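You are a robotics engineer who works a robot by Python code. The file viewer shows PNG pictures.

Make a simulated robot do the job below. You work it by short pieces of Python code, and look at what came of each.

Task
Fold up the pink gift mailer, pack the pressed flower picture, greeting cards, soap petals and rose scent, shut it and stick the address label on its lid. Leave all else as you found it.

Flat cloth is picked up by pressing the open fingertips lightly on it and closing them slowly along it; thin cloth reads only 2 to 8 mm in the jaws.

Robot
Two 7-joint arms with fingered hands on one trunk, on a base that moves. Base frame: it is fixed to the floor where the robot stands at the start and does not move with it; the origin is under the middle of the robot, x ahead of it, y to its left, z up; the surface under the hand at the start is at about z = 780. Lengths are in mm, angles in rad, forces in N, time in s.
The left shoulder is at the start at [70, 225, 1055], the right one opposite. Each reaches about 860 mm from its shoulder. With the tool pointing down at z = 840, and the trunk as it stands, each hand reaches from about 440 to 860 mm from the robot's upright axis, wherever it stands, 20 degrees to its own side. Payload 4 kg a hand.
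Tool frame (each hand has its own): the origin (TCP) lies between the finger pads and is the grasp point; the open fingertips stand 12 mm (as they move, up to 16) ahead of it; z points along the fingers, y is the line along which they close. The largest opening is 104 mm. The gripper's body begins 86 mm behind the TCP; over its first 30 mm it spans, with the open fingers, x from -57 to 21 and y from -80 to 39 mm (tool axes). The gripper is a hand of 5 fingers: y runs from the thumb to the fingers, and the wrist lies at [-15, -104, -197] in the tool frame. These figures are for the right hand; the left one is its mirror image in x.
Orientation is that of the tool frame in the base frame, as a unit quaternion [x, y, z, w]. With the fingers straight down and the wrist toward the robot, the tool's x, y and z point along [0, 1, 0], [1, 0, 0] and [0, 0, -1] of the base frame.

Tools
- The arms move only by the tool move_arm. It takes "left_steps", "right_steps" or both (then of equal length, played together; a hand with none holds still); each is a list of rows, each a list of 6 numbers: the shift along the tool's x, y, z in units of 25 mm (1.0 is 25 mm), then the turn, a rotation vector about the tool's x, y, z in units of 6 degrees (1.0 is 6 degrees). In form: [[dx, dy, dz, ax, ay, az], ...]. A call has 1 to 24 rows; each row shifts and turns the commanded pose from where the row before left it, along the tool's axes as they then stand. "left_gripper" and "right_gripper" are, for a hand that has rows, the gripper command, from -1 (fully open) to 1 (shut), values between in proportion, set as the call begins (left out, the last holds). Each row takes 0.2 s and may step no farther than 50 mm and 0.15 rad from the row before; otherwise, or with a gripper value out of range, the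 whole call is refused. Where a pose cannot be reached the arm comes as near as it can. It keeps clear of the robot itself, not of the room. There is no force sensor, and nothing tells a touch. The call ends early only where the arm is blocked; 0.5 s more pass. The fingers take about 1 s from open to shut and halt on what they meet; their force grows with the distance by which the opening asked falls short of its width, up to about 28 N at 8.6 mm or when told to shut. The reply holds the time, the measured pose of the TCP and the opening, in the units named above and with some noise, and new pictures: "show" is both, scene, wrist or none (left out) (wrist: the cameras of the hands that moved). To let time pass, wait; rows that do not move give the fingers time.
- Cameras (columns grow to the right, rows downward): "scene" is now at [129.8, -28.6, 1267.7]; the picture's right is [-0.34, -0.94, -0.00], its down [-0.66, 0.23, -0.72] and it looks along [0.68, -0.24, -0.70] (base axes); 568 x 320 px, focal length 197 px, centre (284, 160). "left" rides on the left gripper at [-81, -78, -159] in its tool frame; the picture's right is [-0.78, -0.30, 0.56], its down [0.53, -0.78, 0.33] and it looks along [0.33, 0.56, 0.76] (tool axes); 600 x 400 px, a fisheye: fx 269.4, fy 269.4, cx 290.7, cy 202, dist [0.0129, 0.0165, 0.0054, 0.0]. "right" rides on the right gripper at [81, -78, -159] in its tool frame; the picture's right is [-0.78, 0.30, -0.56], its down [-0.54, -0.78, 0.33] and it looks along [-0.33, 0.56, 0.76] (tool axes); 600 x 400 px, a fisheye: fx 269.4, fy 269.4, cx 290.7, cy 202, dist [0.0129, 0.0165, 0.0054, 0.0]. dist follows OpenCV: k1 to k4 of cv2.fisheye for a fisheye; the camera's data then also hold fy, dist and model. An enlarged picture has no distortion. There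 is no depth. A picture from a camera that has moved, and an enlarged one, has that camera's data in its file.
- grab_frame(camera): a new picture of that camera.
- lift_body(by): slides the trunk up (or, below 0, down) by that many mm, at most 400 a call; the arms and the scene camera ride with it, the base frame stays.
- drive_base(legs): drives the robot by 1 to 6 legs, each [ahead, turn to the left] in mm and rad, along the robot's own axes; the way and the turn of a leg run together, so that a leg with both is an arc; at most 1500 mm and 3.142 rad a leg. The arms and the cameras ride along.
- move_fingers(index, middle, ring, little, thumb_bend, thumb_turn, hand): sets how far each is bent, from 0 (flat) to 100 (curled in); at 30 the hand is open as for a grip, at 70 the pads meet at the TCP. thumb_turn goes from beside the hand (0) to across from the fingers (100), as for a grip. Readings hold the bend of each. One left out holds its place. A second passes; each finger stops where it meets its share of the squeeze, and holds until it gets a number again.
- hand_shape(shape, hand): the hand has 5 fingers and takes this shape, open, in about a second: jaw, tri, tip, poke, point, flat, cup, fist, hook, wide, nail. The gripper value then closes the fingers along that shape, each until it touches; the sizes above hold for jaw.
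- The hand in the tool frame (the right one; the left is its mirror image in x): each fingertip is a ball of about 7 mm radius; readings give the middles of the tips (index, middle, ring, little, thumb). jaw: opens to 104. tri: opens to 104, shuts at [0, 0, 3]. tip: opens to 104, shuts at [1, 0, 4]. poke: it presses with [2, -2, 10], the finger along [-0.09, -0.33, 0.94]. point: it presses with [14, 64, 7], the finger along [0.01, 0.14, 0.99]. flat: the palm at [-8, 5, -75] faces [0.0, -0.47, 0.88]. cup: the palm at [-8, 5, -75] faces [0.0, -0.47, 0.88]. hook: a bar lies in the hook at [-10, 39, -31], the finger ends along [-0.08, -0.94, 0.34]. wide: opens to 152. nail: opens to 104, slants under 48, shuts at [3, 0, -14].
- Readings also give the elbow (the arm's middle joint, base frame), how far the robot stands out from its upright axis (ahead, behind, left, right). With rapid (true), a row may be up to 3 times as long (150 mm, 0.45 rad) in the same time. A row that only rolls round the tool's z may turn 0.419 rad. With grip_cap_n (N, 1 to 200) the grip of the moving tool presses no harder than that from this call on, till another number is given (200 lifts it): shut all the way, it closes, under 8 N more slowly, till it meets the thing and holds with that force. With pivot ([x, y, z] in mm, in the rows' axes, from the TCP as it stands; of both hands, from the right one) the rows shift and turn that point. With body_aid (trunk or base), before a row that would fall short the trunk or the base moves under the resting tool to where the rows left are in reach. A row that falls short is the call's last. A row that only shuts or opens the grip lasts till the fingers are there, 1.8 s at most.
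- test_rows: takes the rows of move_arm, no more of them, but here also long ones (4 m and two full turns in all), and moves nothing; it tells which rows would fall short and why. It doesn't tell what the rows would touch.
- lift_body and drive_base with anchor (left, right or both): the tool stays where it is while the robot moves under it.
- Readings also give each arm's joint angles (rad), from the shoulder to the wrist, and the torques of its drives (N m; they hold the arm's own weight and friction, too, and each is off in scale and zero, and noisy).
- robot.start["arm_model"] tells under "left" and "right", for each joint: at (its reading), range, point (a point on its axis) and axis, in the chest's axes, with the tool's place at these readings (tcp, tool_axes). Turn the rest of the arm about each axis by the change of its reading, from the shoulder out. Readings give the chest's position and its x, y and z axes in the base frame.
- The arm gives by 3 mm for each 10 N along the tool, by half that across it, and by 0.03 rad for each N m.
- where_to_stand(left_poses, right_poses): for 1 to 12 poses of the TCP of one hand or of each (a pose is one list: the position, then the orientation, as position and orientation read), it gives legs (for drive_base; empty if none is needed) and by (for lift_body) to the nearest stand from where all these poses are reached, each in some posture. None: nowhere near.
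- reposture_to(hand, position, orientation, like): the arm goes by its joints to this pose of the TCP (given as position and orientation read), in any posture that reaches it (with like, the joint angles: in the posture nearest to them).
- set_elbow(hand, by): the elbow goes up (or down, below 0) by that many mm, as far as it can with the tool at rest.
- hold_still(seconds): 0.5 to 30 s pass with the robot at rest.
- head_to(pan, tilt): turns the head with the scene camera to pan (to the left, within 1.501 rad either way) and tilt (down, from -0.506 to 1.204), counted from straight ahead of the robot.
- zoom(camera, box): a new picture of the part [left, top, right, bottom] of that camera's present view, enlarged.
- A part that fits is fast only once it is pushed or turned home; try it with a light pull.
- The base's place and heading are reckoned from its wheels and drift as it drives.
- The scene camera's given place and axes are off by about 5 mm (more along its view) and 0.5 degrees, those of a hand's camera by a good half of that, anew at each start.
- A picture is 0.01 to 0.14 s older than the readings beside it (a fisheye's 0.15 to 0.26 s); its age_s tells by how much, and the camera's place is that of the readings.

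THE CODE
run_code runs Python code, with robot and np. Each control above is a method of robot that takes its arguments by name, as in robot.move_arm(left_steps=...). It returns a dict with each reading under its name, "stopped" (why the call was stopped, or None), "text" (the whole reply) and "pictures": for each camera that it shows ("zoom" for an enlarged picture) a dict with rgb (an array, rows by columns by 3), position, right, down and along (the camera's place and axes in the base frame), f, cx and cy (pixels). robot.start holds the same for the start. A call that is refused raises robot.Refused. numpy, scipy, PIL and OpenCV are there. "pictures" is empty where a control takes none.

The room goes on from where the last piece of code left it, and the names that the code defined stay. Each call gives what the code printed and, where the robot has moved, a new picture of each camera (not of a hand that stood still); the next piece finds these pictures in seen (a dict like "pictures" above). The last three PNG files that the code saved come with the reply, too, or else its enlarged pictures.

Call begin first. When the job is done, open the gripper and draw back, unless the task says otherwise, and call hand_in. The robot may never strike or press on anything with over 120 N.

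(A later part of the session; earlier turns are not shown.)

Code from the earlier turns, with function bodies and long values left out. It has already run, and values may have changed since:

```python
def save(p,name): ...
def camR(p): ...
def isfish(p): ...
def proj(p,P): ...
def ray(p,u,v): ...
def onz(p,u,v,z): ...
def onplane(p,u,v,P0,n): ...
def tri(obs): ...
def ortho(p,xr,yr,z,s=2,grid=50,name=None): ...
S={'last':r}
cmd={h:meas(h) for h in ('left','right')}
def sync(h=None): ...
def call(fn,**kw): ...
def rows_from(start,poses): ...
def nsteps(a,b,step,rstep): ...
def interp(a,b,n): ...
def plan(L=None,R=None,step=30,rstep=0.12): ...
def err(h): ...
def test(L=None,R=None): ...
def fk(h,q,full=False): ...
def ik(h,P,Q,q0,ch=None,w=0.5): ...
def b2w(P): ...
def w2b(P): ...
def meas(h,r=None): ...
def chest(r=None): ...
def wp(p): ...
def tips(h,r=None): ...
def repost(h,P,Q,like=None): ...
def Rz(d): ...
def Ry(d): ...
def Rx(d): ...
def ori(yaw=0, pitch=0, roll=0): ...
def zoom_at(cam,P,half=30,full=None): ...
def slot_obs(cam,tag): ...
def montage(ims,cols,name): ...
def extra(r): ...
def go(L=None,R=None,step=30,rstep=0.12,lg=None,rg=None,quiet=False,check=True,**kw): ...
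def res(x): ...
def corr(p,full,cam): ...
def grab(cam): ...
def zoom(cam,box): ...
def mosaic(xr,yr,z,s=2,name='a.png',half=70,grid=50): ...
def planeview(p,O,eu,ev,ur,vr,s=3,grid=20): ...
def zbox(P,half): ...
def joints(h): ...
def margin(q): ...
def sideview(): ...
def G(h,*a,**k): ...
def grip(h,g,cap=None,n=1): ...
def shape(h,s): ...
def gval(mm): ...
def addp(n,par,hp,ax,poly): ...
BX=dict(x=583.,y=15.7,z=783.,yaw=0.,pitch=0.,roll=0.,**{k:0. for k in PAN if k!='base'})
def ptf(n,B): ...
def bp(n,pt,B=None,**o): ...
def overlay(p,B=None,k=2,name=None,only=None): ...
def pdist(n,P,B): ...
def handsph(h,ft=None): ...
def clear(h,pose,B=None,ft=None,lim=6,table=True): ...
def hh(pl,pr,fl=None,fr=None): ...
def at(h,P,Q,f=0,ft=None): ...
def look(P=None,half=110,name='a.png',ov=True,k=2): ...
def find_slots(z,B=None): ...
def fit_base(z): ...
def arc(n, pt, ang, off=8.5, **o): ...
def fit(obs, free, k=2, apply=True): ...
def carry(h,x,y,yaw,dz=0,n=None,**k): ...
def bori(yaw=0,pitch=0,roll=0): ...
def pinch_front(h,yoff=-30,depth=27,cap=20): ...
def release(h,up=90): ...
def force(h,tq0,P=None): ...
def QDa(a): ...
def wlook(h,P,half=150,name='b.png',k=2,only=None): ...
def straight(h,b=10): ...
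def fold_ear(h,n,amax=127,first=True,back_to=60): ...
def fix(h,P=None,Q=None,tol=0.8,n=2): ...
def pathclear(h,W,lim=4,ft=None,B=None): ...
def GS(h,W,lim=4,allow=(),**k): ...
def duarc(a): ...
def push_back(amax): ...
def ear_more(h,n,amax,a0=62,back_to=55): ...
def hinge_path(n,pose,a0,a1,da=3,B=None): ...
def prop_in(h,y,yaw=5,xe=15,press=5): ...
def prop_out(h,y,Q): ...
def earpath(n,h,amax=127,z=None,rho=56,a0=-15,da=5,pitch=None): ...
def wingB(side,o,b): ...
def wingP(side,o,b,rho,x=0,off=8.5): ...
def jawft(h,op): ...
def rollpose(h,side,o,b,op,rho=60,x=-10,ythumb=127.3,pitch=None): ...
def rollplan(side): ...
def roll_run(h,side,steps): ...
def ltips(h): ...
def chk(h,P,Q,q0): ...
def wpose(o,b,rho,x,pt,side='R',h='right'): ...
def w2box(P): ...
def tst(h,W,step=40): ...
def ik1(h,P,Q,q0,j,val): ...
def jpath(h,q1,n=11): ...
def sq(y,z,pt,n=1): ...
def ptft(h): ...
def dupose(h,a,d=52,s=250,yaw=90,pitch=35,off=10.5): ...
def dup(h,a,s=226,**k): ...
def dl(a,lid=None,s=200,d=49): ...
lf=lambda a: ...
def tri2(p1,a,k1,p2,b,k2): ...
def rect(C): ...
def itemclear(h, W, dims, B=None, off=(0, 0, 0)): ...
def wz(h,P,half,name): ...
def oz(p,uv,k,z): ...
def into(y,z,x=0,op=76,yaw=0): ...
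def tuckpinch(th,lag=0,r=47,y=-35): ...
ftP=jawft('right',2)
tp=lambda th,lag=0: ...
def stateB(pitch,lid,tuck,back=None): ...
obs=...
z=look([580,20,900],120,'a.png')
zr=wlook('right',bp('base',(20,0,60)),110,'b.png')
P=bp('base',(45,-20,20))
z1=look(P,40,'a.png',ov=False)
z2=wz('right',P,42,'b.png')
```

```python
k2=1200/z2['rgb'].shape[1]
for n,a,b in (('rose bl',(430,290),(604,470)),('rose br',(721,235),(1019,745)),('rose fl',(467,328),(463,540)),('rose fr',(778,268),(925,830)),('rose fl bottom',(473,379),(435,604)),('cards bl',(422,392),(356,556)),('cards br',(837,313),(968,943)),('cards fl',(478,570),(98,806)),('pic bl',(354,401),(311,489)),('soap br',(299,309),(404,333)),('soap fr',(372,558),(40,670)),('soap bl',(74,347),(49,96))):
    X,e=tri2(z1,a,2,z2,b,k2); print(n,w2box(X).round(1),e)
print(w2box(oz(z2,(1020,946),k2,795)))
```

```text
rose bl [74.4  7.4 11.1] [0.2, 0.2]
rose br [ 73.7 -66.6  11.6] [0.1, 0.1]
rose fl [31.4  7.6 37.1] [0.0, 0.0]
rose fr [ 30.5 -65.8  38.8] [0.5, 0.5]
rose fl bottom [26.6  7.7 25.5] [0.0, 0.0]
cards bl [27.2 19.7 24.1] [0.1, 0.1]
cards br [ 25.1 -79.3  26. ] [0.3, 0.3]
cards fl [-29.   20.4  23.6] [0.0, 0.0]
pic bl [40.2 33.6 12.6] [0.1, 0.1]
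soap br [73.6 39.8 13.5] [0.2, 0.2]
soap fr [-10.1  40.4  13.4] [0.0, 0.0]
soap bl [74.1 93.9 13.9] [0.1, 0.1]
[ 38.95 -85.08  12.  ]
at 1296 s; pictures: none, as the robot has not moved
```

```python
BX.update(back=85,lid=18.3)
shape('right','tip'); grip('right',gval(70),n=2); print(S['last']['right_fingertips'])
def tipft(op):
    f=np.array(S['last']['right_fingertips'],float); f[0,1]=op/2+7.2; f[4,1]=-op/2-7.2; return f
Wr=[(np.array([490,-170,930.]),ori(25)),(bp('base',(-90,-60,128)),bori(0)),(bp('base',(-70,23,125)),bori(0)),(bp('base',(-16,23,105)),bori(0)),(bp('base',(-10,23,45)),bori(0))]
print(pathclear('right',Wr,lim=15)); tst('right',Wr)
for x,z_ in ((-3,45),(-3,13),(-23,13)): print(x,z_,clear('right',(bp('base',(x,23,z_)),bori(0)),ft=tipft(98 if x>-10 else 82),lim=15))
```

```text
right opening 72.0 {}
[[-0.3, 43.2, 4.0], [-9.1, -3.6, -46.2], [-25.2, -7.2, -54.7], [-37.4, -7.9, -62.1], [0.5, -43.8, 2.3]]
{'front:th': 11.8}
15 every row is in reach
right fingertips at the last pose, as now bent (base frame): [[790.0, 220.0, 826.0], [742.0, 218.0, 877.0], [737.0, 202.0, 885.0], [735.0, 190.0, 892.0], [704.0, 231.0, 827.0]]
-3 45 {'front:th': 10.9}
-3 13 {'base:th': 2.7, 'base:f0': 1.5, 'front:th': 9.3, 'table:f0': 3.0}
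-23 13 {'base:th': 2.7, 'base:f0': 1.5, 'front:th': -7.5, 'table:f0': 3.0}
at 1299 s; pictures: scene, right
```

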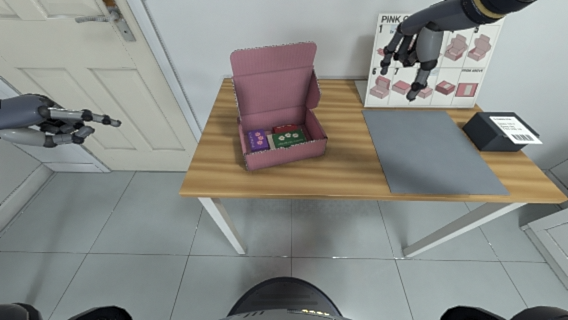

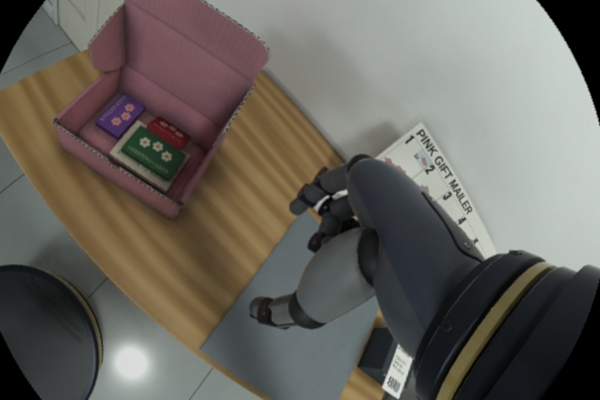

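```python
for x,z_,pt in ((-3,13,-4),(-21,13,-4),(-21,13,-5)): print(x,pt,clear('right',(bp('base',(x,23,z_)),bori(0,pt)),ft=tipft(98 if x>-10 else 82),lim=15))
GS('right',Wr[:3],step=25); sync('right')
GS('right',Wr[3:],step=12); fix('right')
G('right',[(bp('base',(-4,23,42)),bori(0,-3))],step=5); grip('right',gval(98),n=2)
G('right',[(bp('base',(-3,23,24)),bori(0,-4))],step=5); fix('right')
print(w2box(tips('right')).round(1))
zr=wz('right',bp('base',(0,23,15)),130,'b.png')
```

```text
-3 -4 {'base:th': 6.6, 'base:f0': -2.4, 'front:th': 9.5, 'table:f0': -0.9}
-21 -4 {'base:th': 6.1, 'base:f0': -1.9, 'front:th': -0.6, 'table:f0': -0.4}
-21 -5 {'base:th': 6.9, 'base:f0': -2.7, 'front:th': -0.5, 'table:f0': -1.2}
right at [520.04  28.06 909.8 ] err [ 1.5  -1.35  1.8 ] [-0.57  0.13  0.14] open 72.2
right at [575.06  46.61 829.3 ] err [-0.95 -0.05  1.3 ] [ 0.43 -0.45  0.14] open 72.2
right at [581.54  48.29 823.9 ] err [-0.22 -0.09 -1.1 ] [-0.11 -0.03  0.06] open 72.2
right opening 97.8 {}
right at [581.16  48.89 805.1 ] err [-1.56  0.23 -1.9 ] [0.15 0.04 0.21] open 97.8
[[ 53.3  22.   16.2]
 [ -3.8  13.1  70.3]
 [ -6.9  -3.   79. ]
 [ -7.1 -15.2  86.4]
 [-61.5  22.5  26.2]]
at 1310 s; pictures: scene, right, b.png
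```

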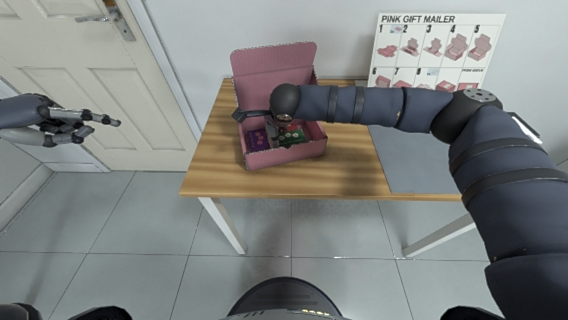

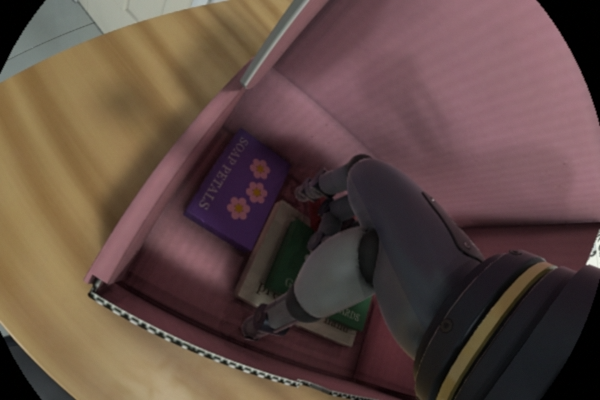

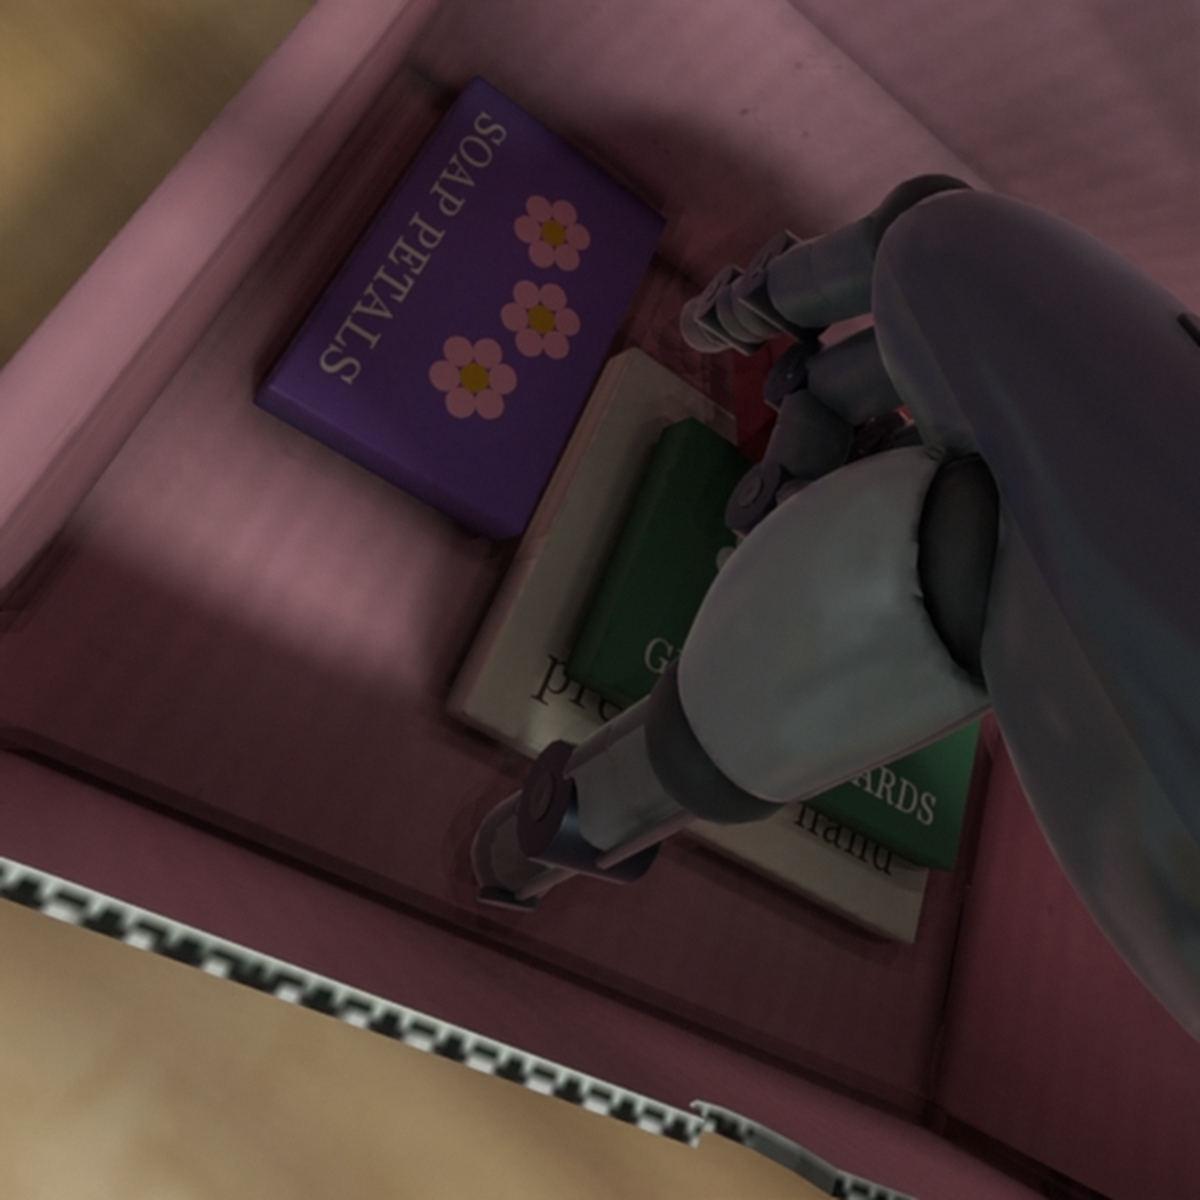

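```python
G('right',[(bp('base',(-2,23,20)),bori(0,-1)),(bp('base',(-2,23,12.5)),bori(0,-1))],step=3); fix('right')
grip('right',1,cap=6,n=5); print(w2box(tips('right'))[[0,4]].round(1))
G('right',[(bp('base',(-19,23,13)),bori(0,-1.5))],step=2)
print(w2box(tips('right'))[[0,4]].round(1))
zr=wz('right',bp('base',(0,23,15)),130,'b.png')
z=look(bp('base',(0,0,30)),70,'a.png')
```

```text
right at [582.42  48.03 796.2 ] err [-1.25 -0.92  0.7 ] [ 0.11 -0.25 -0.34] open 97.7
right opening 82.8 {}
[[ 44.3  23.5   8.2]
 [-50.2  24.7  11.3]]
right at [567.77  41.6  794.9 ] err [ 0.38 -2.47 -1.1 ] [-0.19  0.23 -0.34] open 83.3
[[ 26.4  20.    6.7]
 [-67.6  20.4   9.9]]
at 1317 s; pictures: scene, right, b.png, a.png
```

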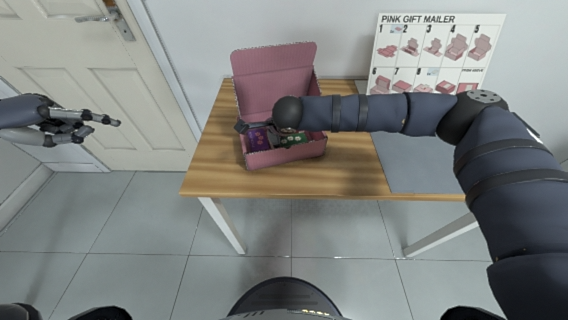

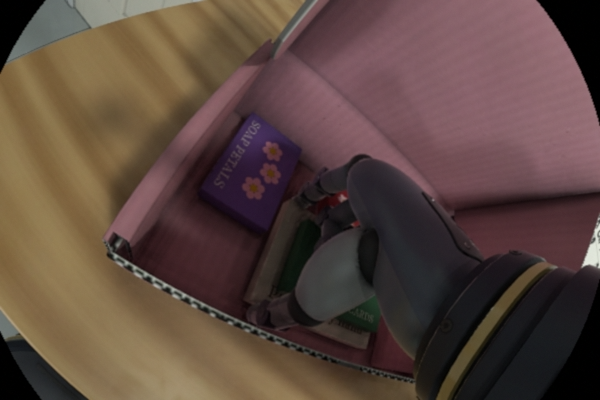

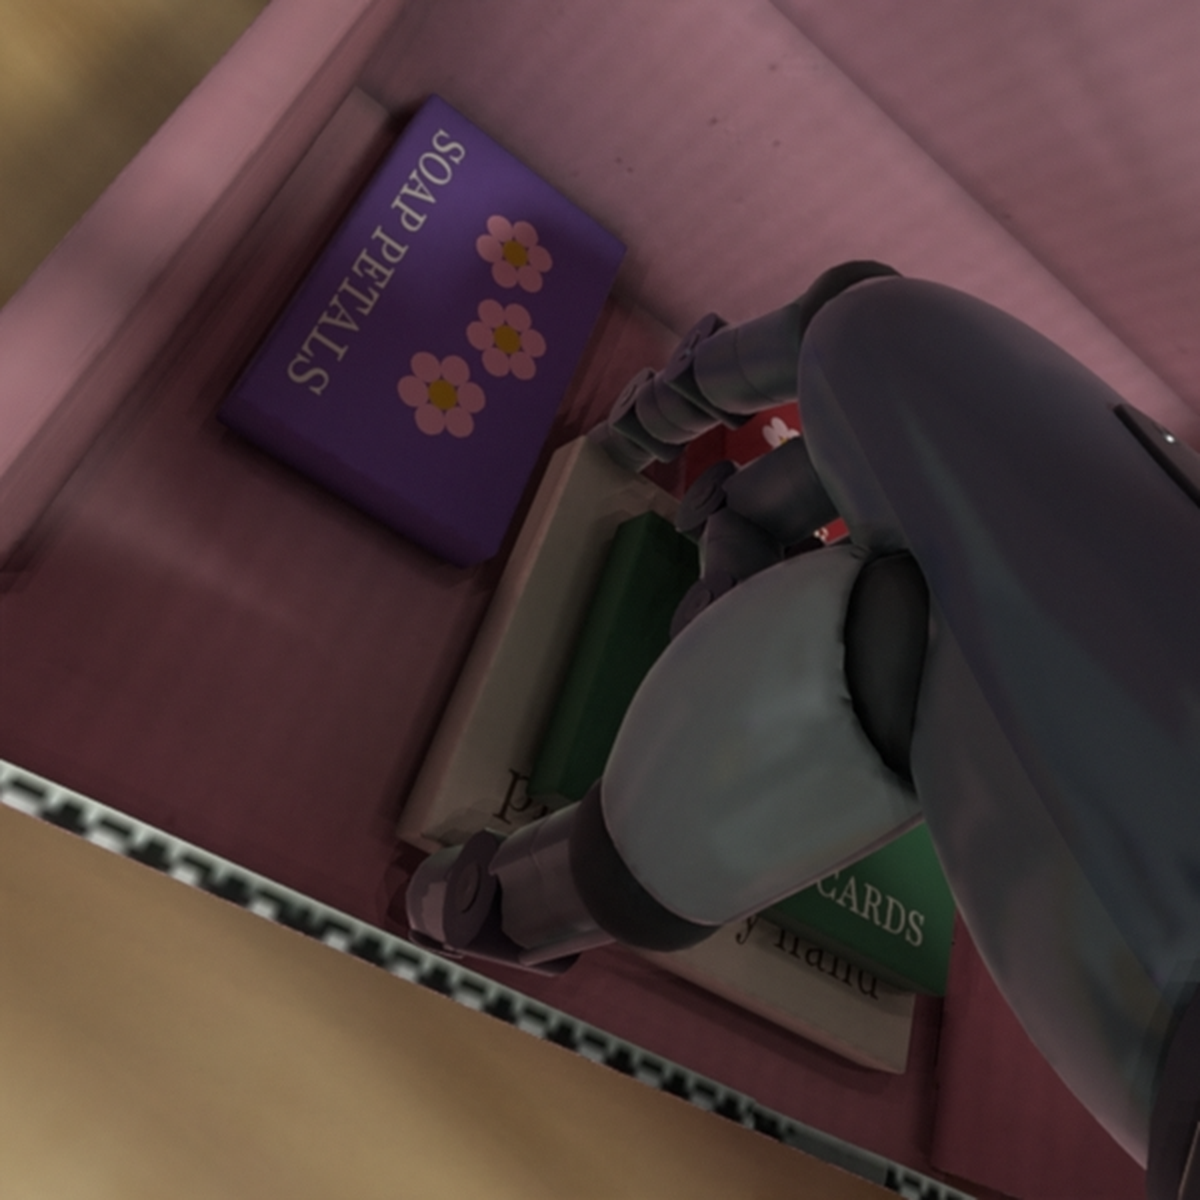

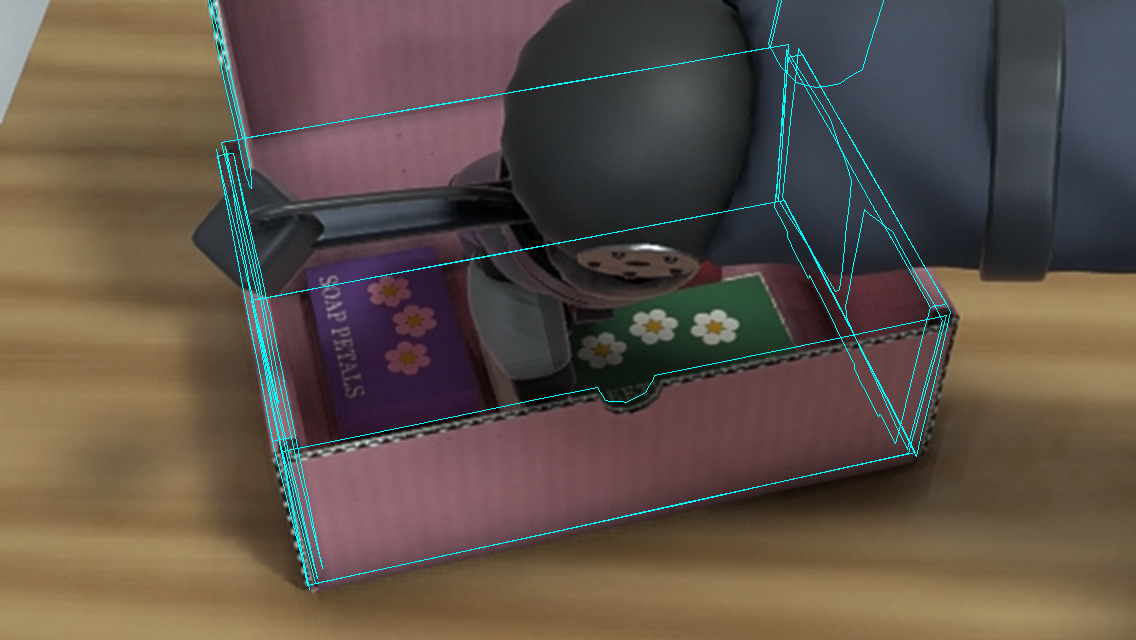

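```python
G('right',[(bp('base',(-17,23,13)),bori(0,-1.5))],g=gval(89),step=2); grip('right',gval(89),n=1); print(w2box(tips('right'))[[0,4]].round(1))
G('right',[(bp('base',(-16,23,26)),bori(0,-1.5)),(bp('base',(-8,23,46)),bori(0,-1))],step=4)
grip('right',gval(66),n=2)
GS('right',[Wr[3],Wr[2],Wr[1],Wr[0]],step=20); sync('right')
z=look(bp('base',(0,0,30)),70,'a.png')
zr=wz('right',bp('base',(0,0,20)),80,'b.png')
```

```text
right at [568.74  42.14 795.5 ] err [-0.57 -2.5  -0.5 ] [-0.3   0.28 -0.34] open 90.1
right opening 91.2 {}
[[ 32.8  20.6   7.3]
 [-69.6  21.3  10. ]]
right at [578.83  46.76 828.7 ] err [ 0.9  -0.47 -0.3 ] [-0.37  0.35 -0.18] open 94.5
right opening 71.9 {}
right at [ 491.67 -169.36  932.9 ] err [1.67 0.64 2.9 ] [ 0.01  0.36 -0.13] open 72.3
at 1325 s; pictures: scene, right, a.png, b.png
```

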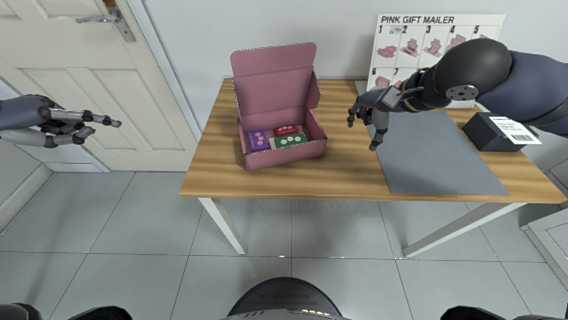

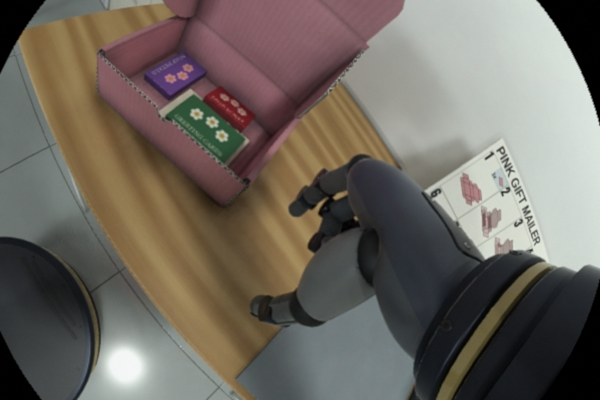

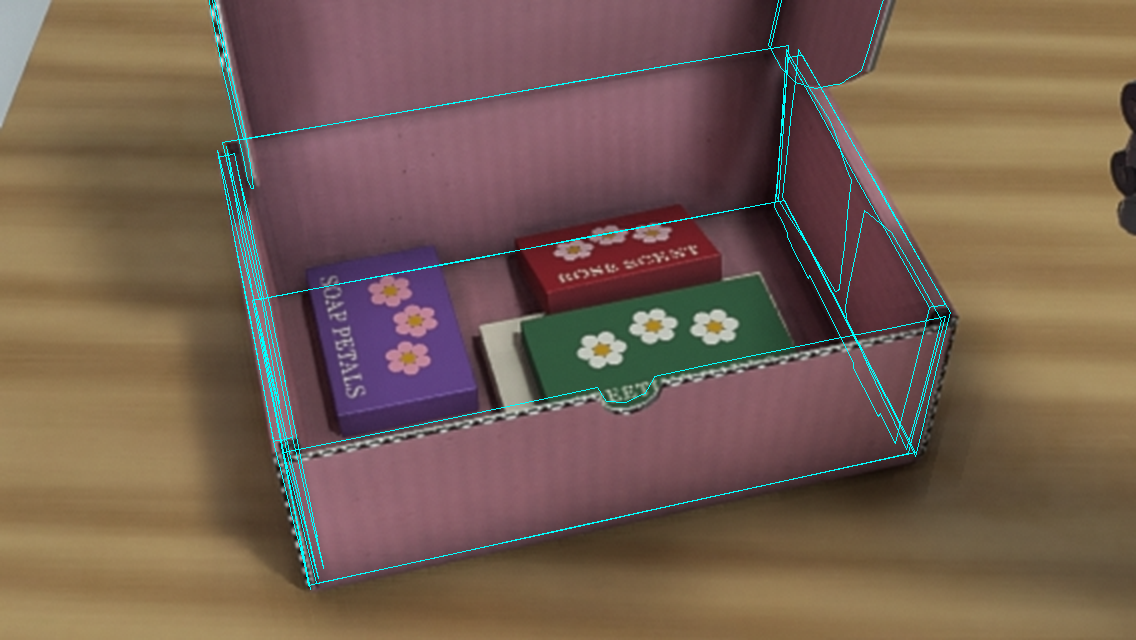

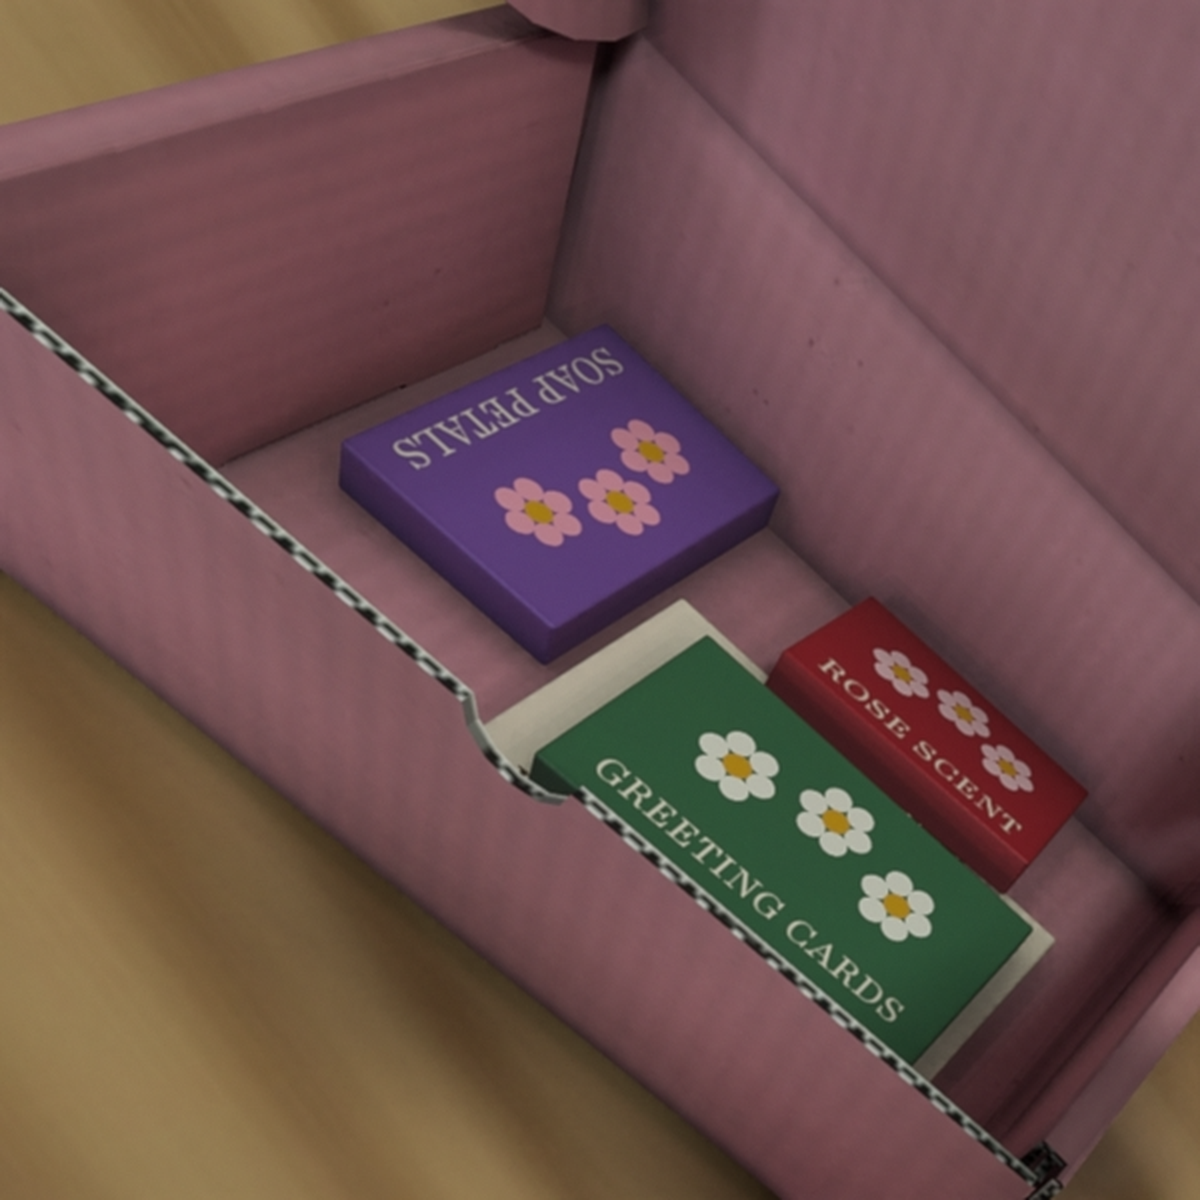

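```python
shape('right','tri'); grip('right',gval(44),n=2); sync()
def lback(gap,y=0,z=60,yaw=-106,pitch=35): return at('left',bp('back',(76+z,y,-(1.5+7+gap))),bori(yaw,pitch),ft=ptft('left'))
q=joints('left'); print(q)
WL=[(np.array([560,380,960.]),ori(-70,30)),(lback(30,y=200,z=75)[0],lback(30)[1]),lback(20,y=60),lback(12),lback(0)]
for ps in WL: q,e=ik('left',*ps,q); print(ps[0].round(),q.round(2),round(e,1),clear('left',ps,ft=ptft('left'),lim=12))
tst('left',WL)
def tq_(th,pitch,lid=None,r=52,y=-8):
    B=dict(BX,tuck=th,lid=BX['lid'] if lid is None else lid); P=bp('tuck',(304+r,y,-0.75),B); Q=bori(0,pitch); return (P-Q.apply([0,0,3.5]),Q)
TP=[(6,19),(6,38),(25,60),(45,76),(60,84),(85,86)]
q=joints('right')
for th,pt in TP:
    ps=tq_(th,pt); q,e=ik('right',*ps,q); print(th,ps[0].round(),q.round(2),round(e,1),clear('right',ps,dict(BX,tuck=th),ft=ftP,lim=12),hh(lback(0),ps))
top=(tq_(6,19)[0]-tq_(6,19)[1].apply([0,0,55]),tq_(6,19)[1])
Wt=[(np.array([480,-170,1060.]),ori(20,5)),(np.array([520,-90,1110.]),ori(18,12)),top]
print(pathclear('right',Wt,lim=15)); tst('right',Wt+[tq_(*t) for t in TP])
```

```text
right opening 45.2 {}
[ 0.91  2.01 -0.95  2.03  2.82 -0.83 -1.26]
[560. 380. 960.] [ 1.24  1.23 -1.04  1.28  2.51 -1.35 -1.27] 0.0 {}
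[664. 305. 819.] [ 1.32  0.47 -1.12  0.13  2.39 -1.8  -1.88] 15.4 {}
[694. 167. 805.] [ 1.3   0.25 -1.11  0.13  2.38 -1.62 -1.82] 6.1 {}
[703. 108. 805.] [ 1.31  0.16 -1.11  0.13  2.38 -1.54 -1.79] 5.4 {'back:f0': 11.5}
[692. 104. 806.] [ 1.26  0.25 -1.11  0.34  2.38 -1.47 -1.71] 0.0 {'back:th': 7.2, 'back:f0': -0.5, 'lid:th': 11.8, 'lid:f0': 2.7}
16 left hand would fall short: row 9 (row 9: the arm is stretched; short by 28.0 mm and 0.052 rad; another posture of the arm reaches the last pose; with body_aid the robot looks for a place from which the rows are in reach)
left fingertips at the last pose, as now bent (base frame): [[843.0, 194.0, 843.0], [901.0, 268.0, 850.0], [916.0, 265.0, 852.0], [929.0, 264.0, 856.0], [857.0, 234.0, 846.0]]
6 [ 624.   29. 1059.] [ 1.86  0.4  -1.44  1.73  1.   -1.3   1.14] 0.0 {'tuck:th': -0.6, 'tuck:f0': -0.1, 'tuck:f1': -0.1} (176, 'palm', 'f0')
6 [ 623.   28. 1059.] [ 1.75  0.48 -1.48  1.96  0.53 -1.28  1.38] 0.0 {'tuck:th': -0.8, 'tuck:f0': -0.4, 'tuck:f1': -0.3} (174, 'f0', 'th')
25 [ 608.   24. 1050.] [ 1.58  0.53 -1.58  2.14 -0.12 -1.34  1.61] 0.0 {'tuck:th': -0.9, 'tuck:f0': -0.5, 'tuck:f1': -0.4} (164, 'f0', 'th')
45 [ 596.   20. 1035.] [ 1.45  0.52 -1.71  2.13 -0.62 -1.42  1.76] 0.0 {'tuck:th': -0.8, 'tuck:f0': -0.3, 'tuck:f1': -0.3} (153, 'f0', 'th')
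60 [ 590.   18. 1023.] [ 1.39  0.51 -1.78  2.07 -0.86 -1.47  1.84] 0.0 {'tuck:th': -0.6, 'tuck:f0': -0.1, 'tuck:f1': -0.1} (144, 'f0', 'th')
85 [ 588.   18. 1000.] [ 1.34  0.49 -1.82  2.03 -0.96 -1.5   1.89] 0.0 {'tuck:th': -0.8, 'tuck:f0': -0.3, 'tuck:f1': -0.3} (129, 'f0', 'th')
{}
23 every row is in reach
right fingertips at the last pose, as now bent (base frame): [[753.0, 206.0, 1026.0], [751.0, 188.0, 1027.0], [688.0, 180.0, 995.0], [679.0, 170.0, 994.0], [746.0, 198.0, 966.0]]
at 1328 s; pictures: scene, right
```

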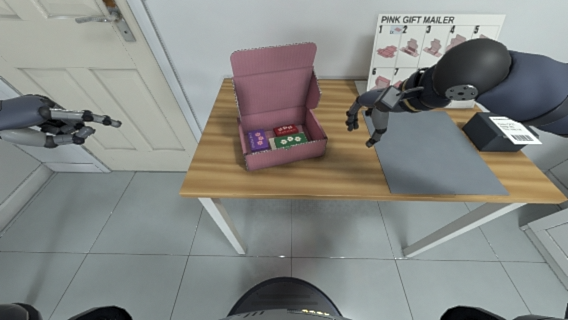

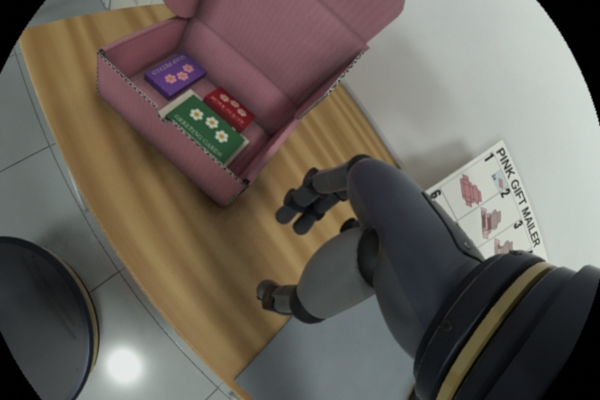

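```python
G('right',[(np.array([440,-230,1020.]),ori(20,5))],step=25)
r=call('drive_base',legs=[[60,0]]); sync(); print(b2w([*r['robot x, y, heading'][:2],0]),joints('right'))
z=look([600,20,920],130,'a.png')
tst('left',WL); tst('right',Wt[1:]+[tq_(*t) for t in TP])
```

```text
right at [ 439.31 -229.42 1017.7 ] err [-0.69  0.58 -2.3 ] [ 0.02 -0.02  0.01] open 44.9
[81.99  0.58  0.  ] [ 1.86  1.34 -1.27  2.36  1.55 -1.38  0.74]
15 every row is in reach
left fingertips at the last pose, as now bent (base frame): [[843.0, 193.0, 842.0], [901.0, 266.0, 849.0], [917.0, 264.0, 851.0], [929.0, 263.0, 855.0], [857.0, 233.0, 845.0]]
21 every row is in reach
right fingertips at the last pose, as now bent (base frame): [[755.0, 207.0, 1028.0], [753.0, 189.0, 1029.0], [690.0, 181.0, 996.0], [682.0, 171.0, 996.0], [749.0, 199.0, 968.0]]
at 1331 s; pictures: scene, right, left, a.png
```

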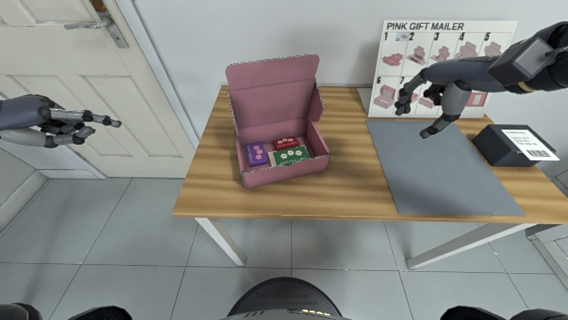

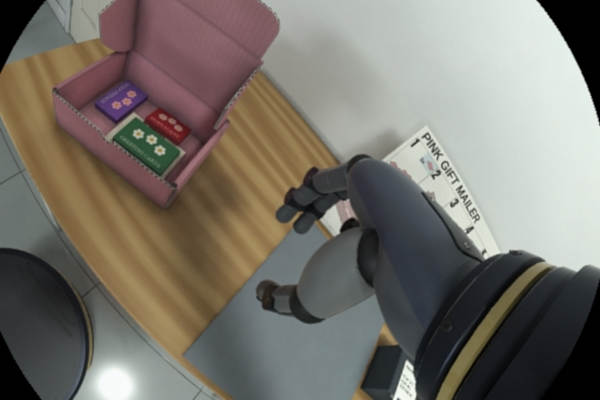

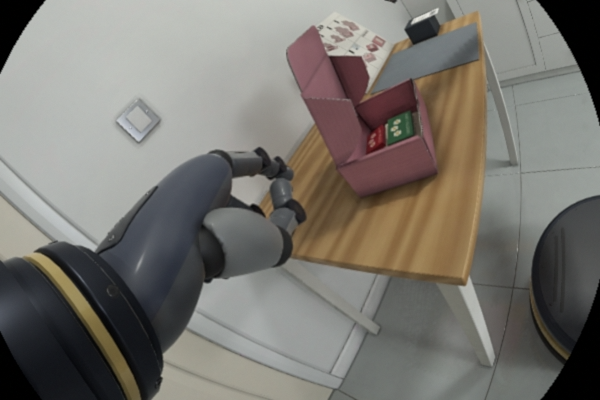

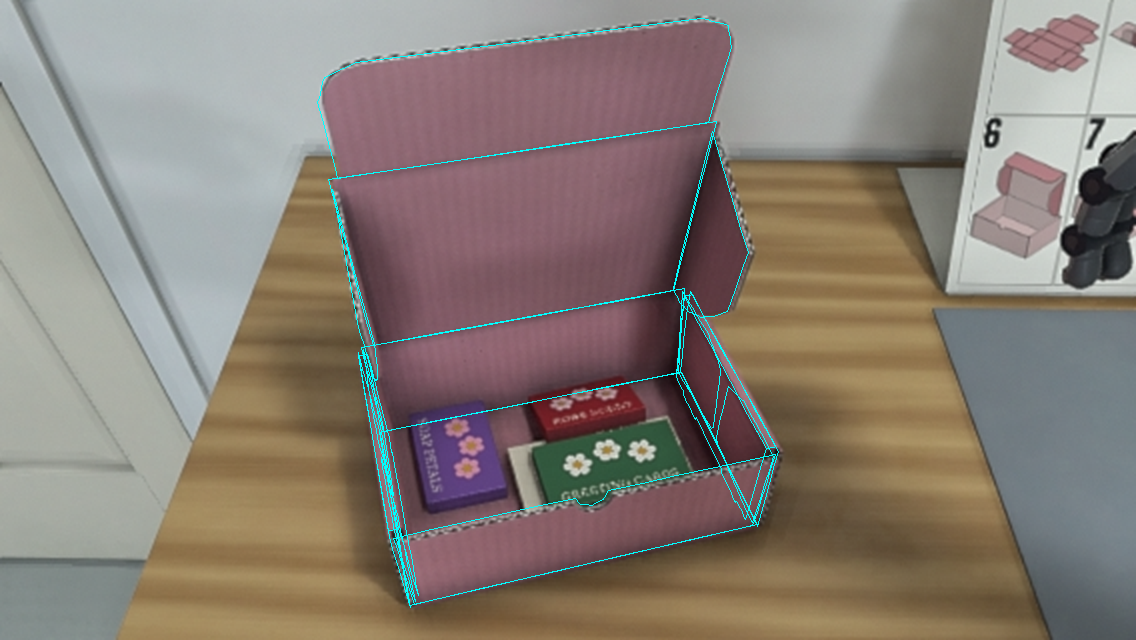

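```python
GS('left',WL[:3],step=25); sync('left'); G('left',[lback(12)]); fix('left'); G('left',[lback(4)],step=4); fix('left'); print(joints('left'),S['last']['left_fingertips'][0],w2box(tips('left')[0]))
zl=wlook('left',bp('back',(136,0)),80,'a.png',only=['back','lid'])
```

```text
left at [693.85 163.93 805.9 ] err [ 0.02 -3.5   1.17] [-0.11  0.25  0.05] open 96.1
left at [704.26 110.21 805.5 ] err [0.82 2.54 0.08] [-0.12 -0.23  0.08] open 96.1
left at [695.38 105.81 804.2 ] err [-0.43  0.43 -1.92] [-0.14  0.36  0.02] open 96.1
[ 1.05  0.51 -0.99  0.96  2.29 -1.27 -1.49] [-13.9, 62.5, 0.9] [94.93 -0.74 58.83]
at 1340 s; pictures: scene, left, a.png
```

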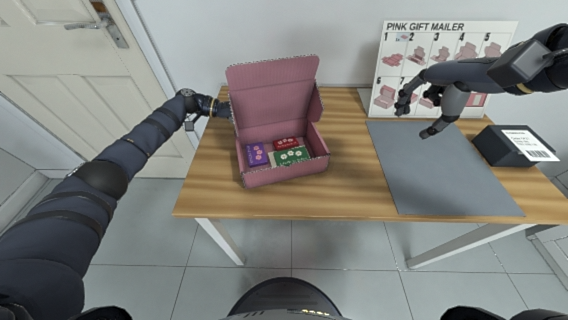

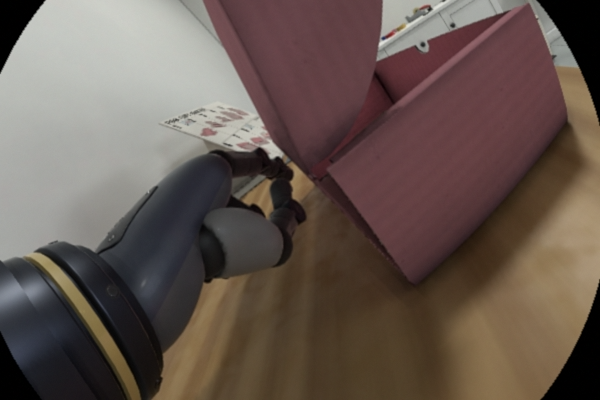

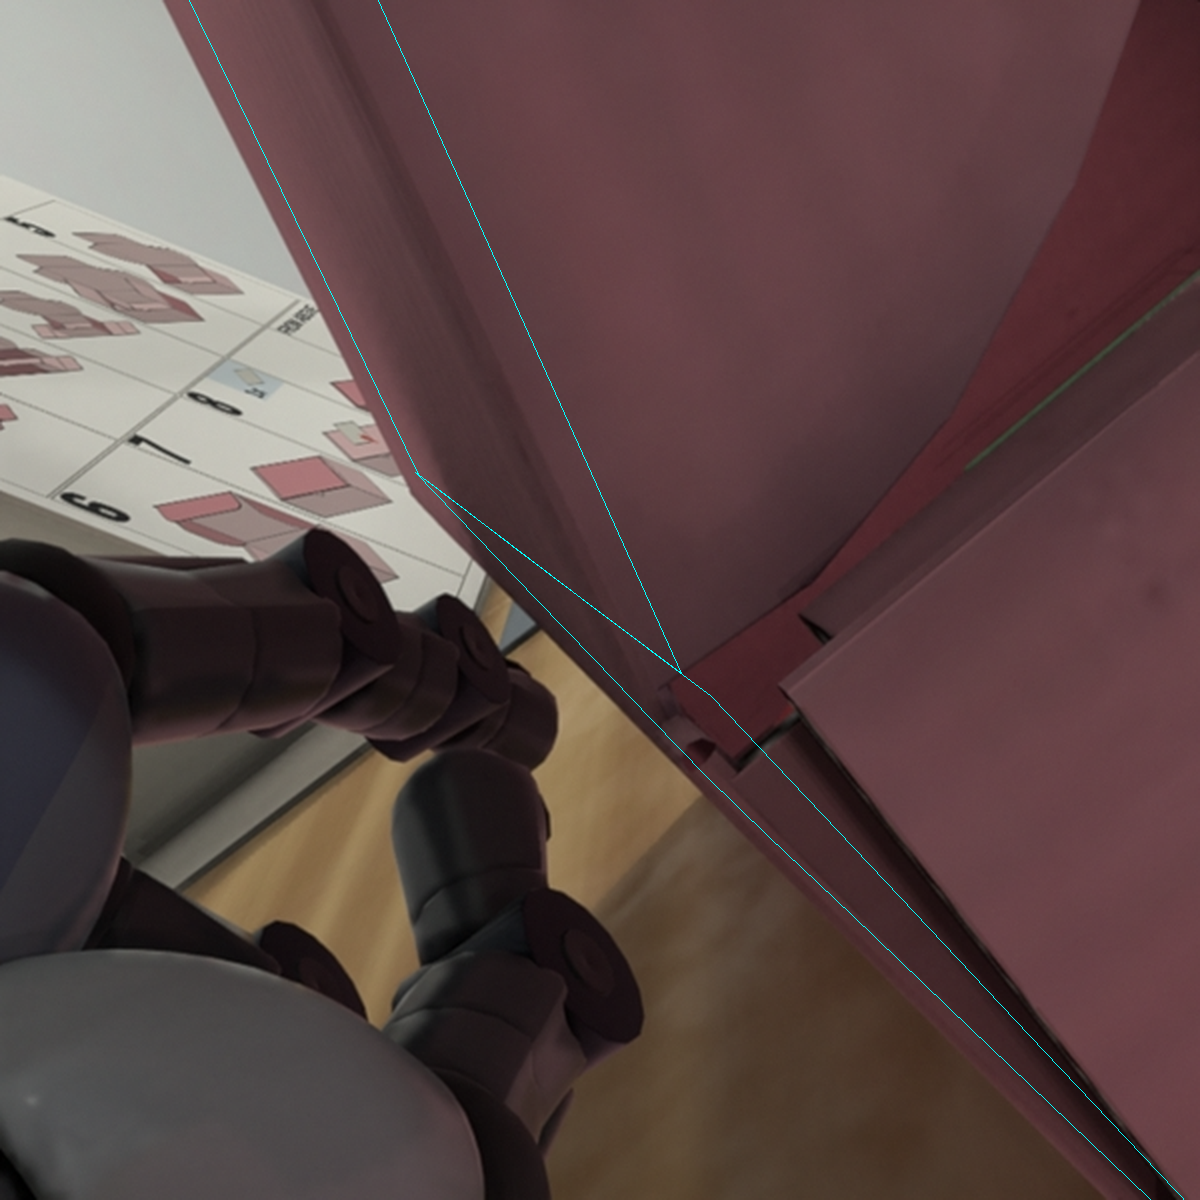

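```python
G('left',[lback(-1)],step=2); fix('left'); print(w2box(tips('left')[0]))
zl=wlook('left',bp('back',(136,0)),80,'a.png',only=['back'])
GS('right',Wt[1:],step=25); sync('right'); G('right',[top]); fix('right'); print(joints('right'))
GS('right',[tq_(6,19)],step=10); fix('right')
zr=wlook('right',bp('tuck',(340,20)),150,'b.png',only=['tuck','lid'])
```

```text
left at [690.67 103.6  806.3 ] err [-0.36 -0.35 -0.26] [-0.38  0.3   0.01] open 96.1
[88.99 -1.28 57.66]
right at [ 608.35   22.59 1112.5 ] err [ 1.62 -0.91  1.18] [-0.15  0.3   0.2 ] open 44.9
right at [ 607.68   23.61 1110.1 ] err [ 0.95  0.1  -1.22] [-0.11 -0.22  0.1 ] open 44.9
[ 2.    0.44 -1.37  1.89  1.15 -1.46  1.23]
right at [ 623.49   28.91 1061.5 ] err [-0.39  0.26  2.19] [-0.12  0.3   0.04] open 44.9
at 1349 s; pictures: scene, right, left, a.png, b.png
```

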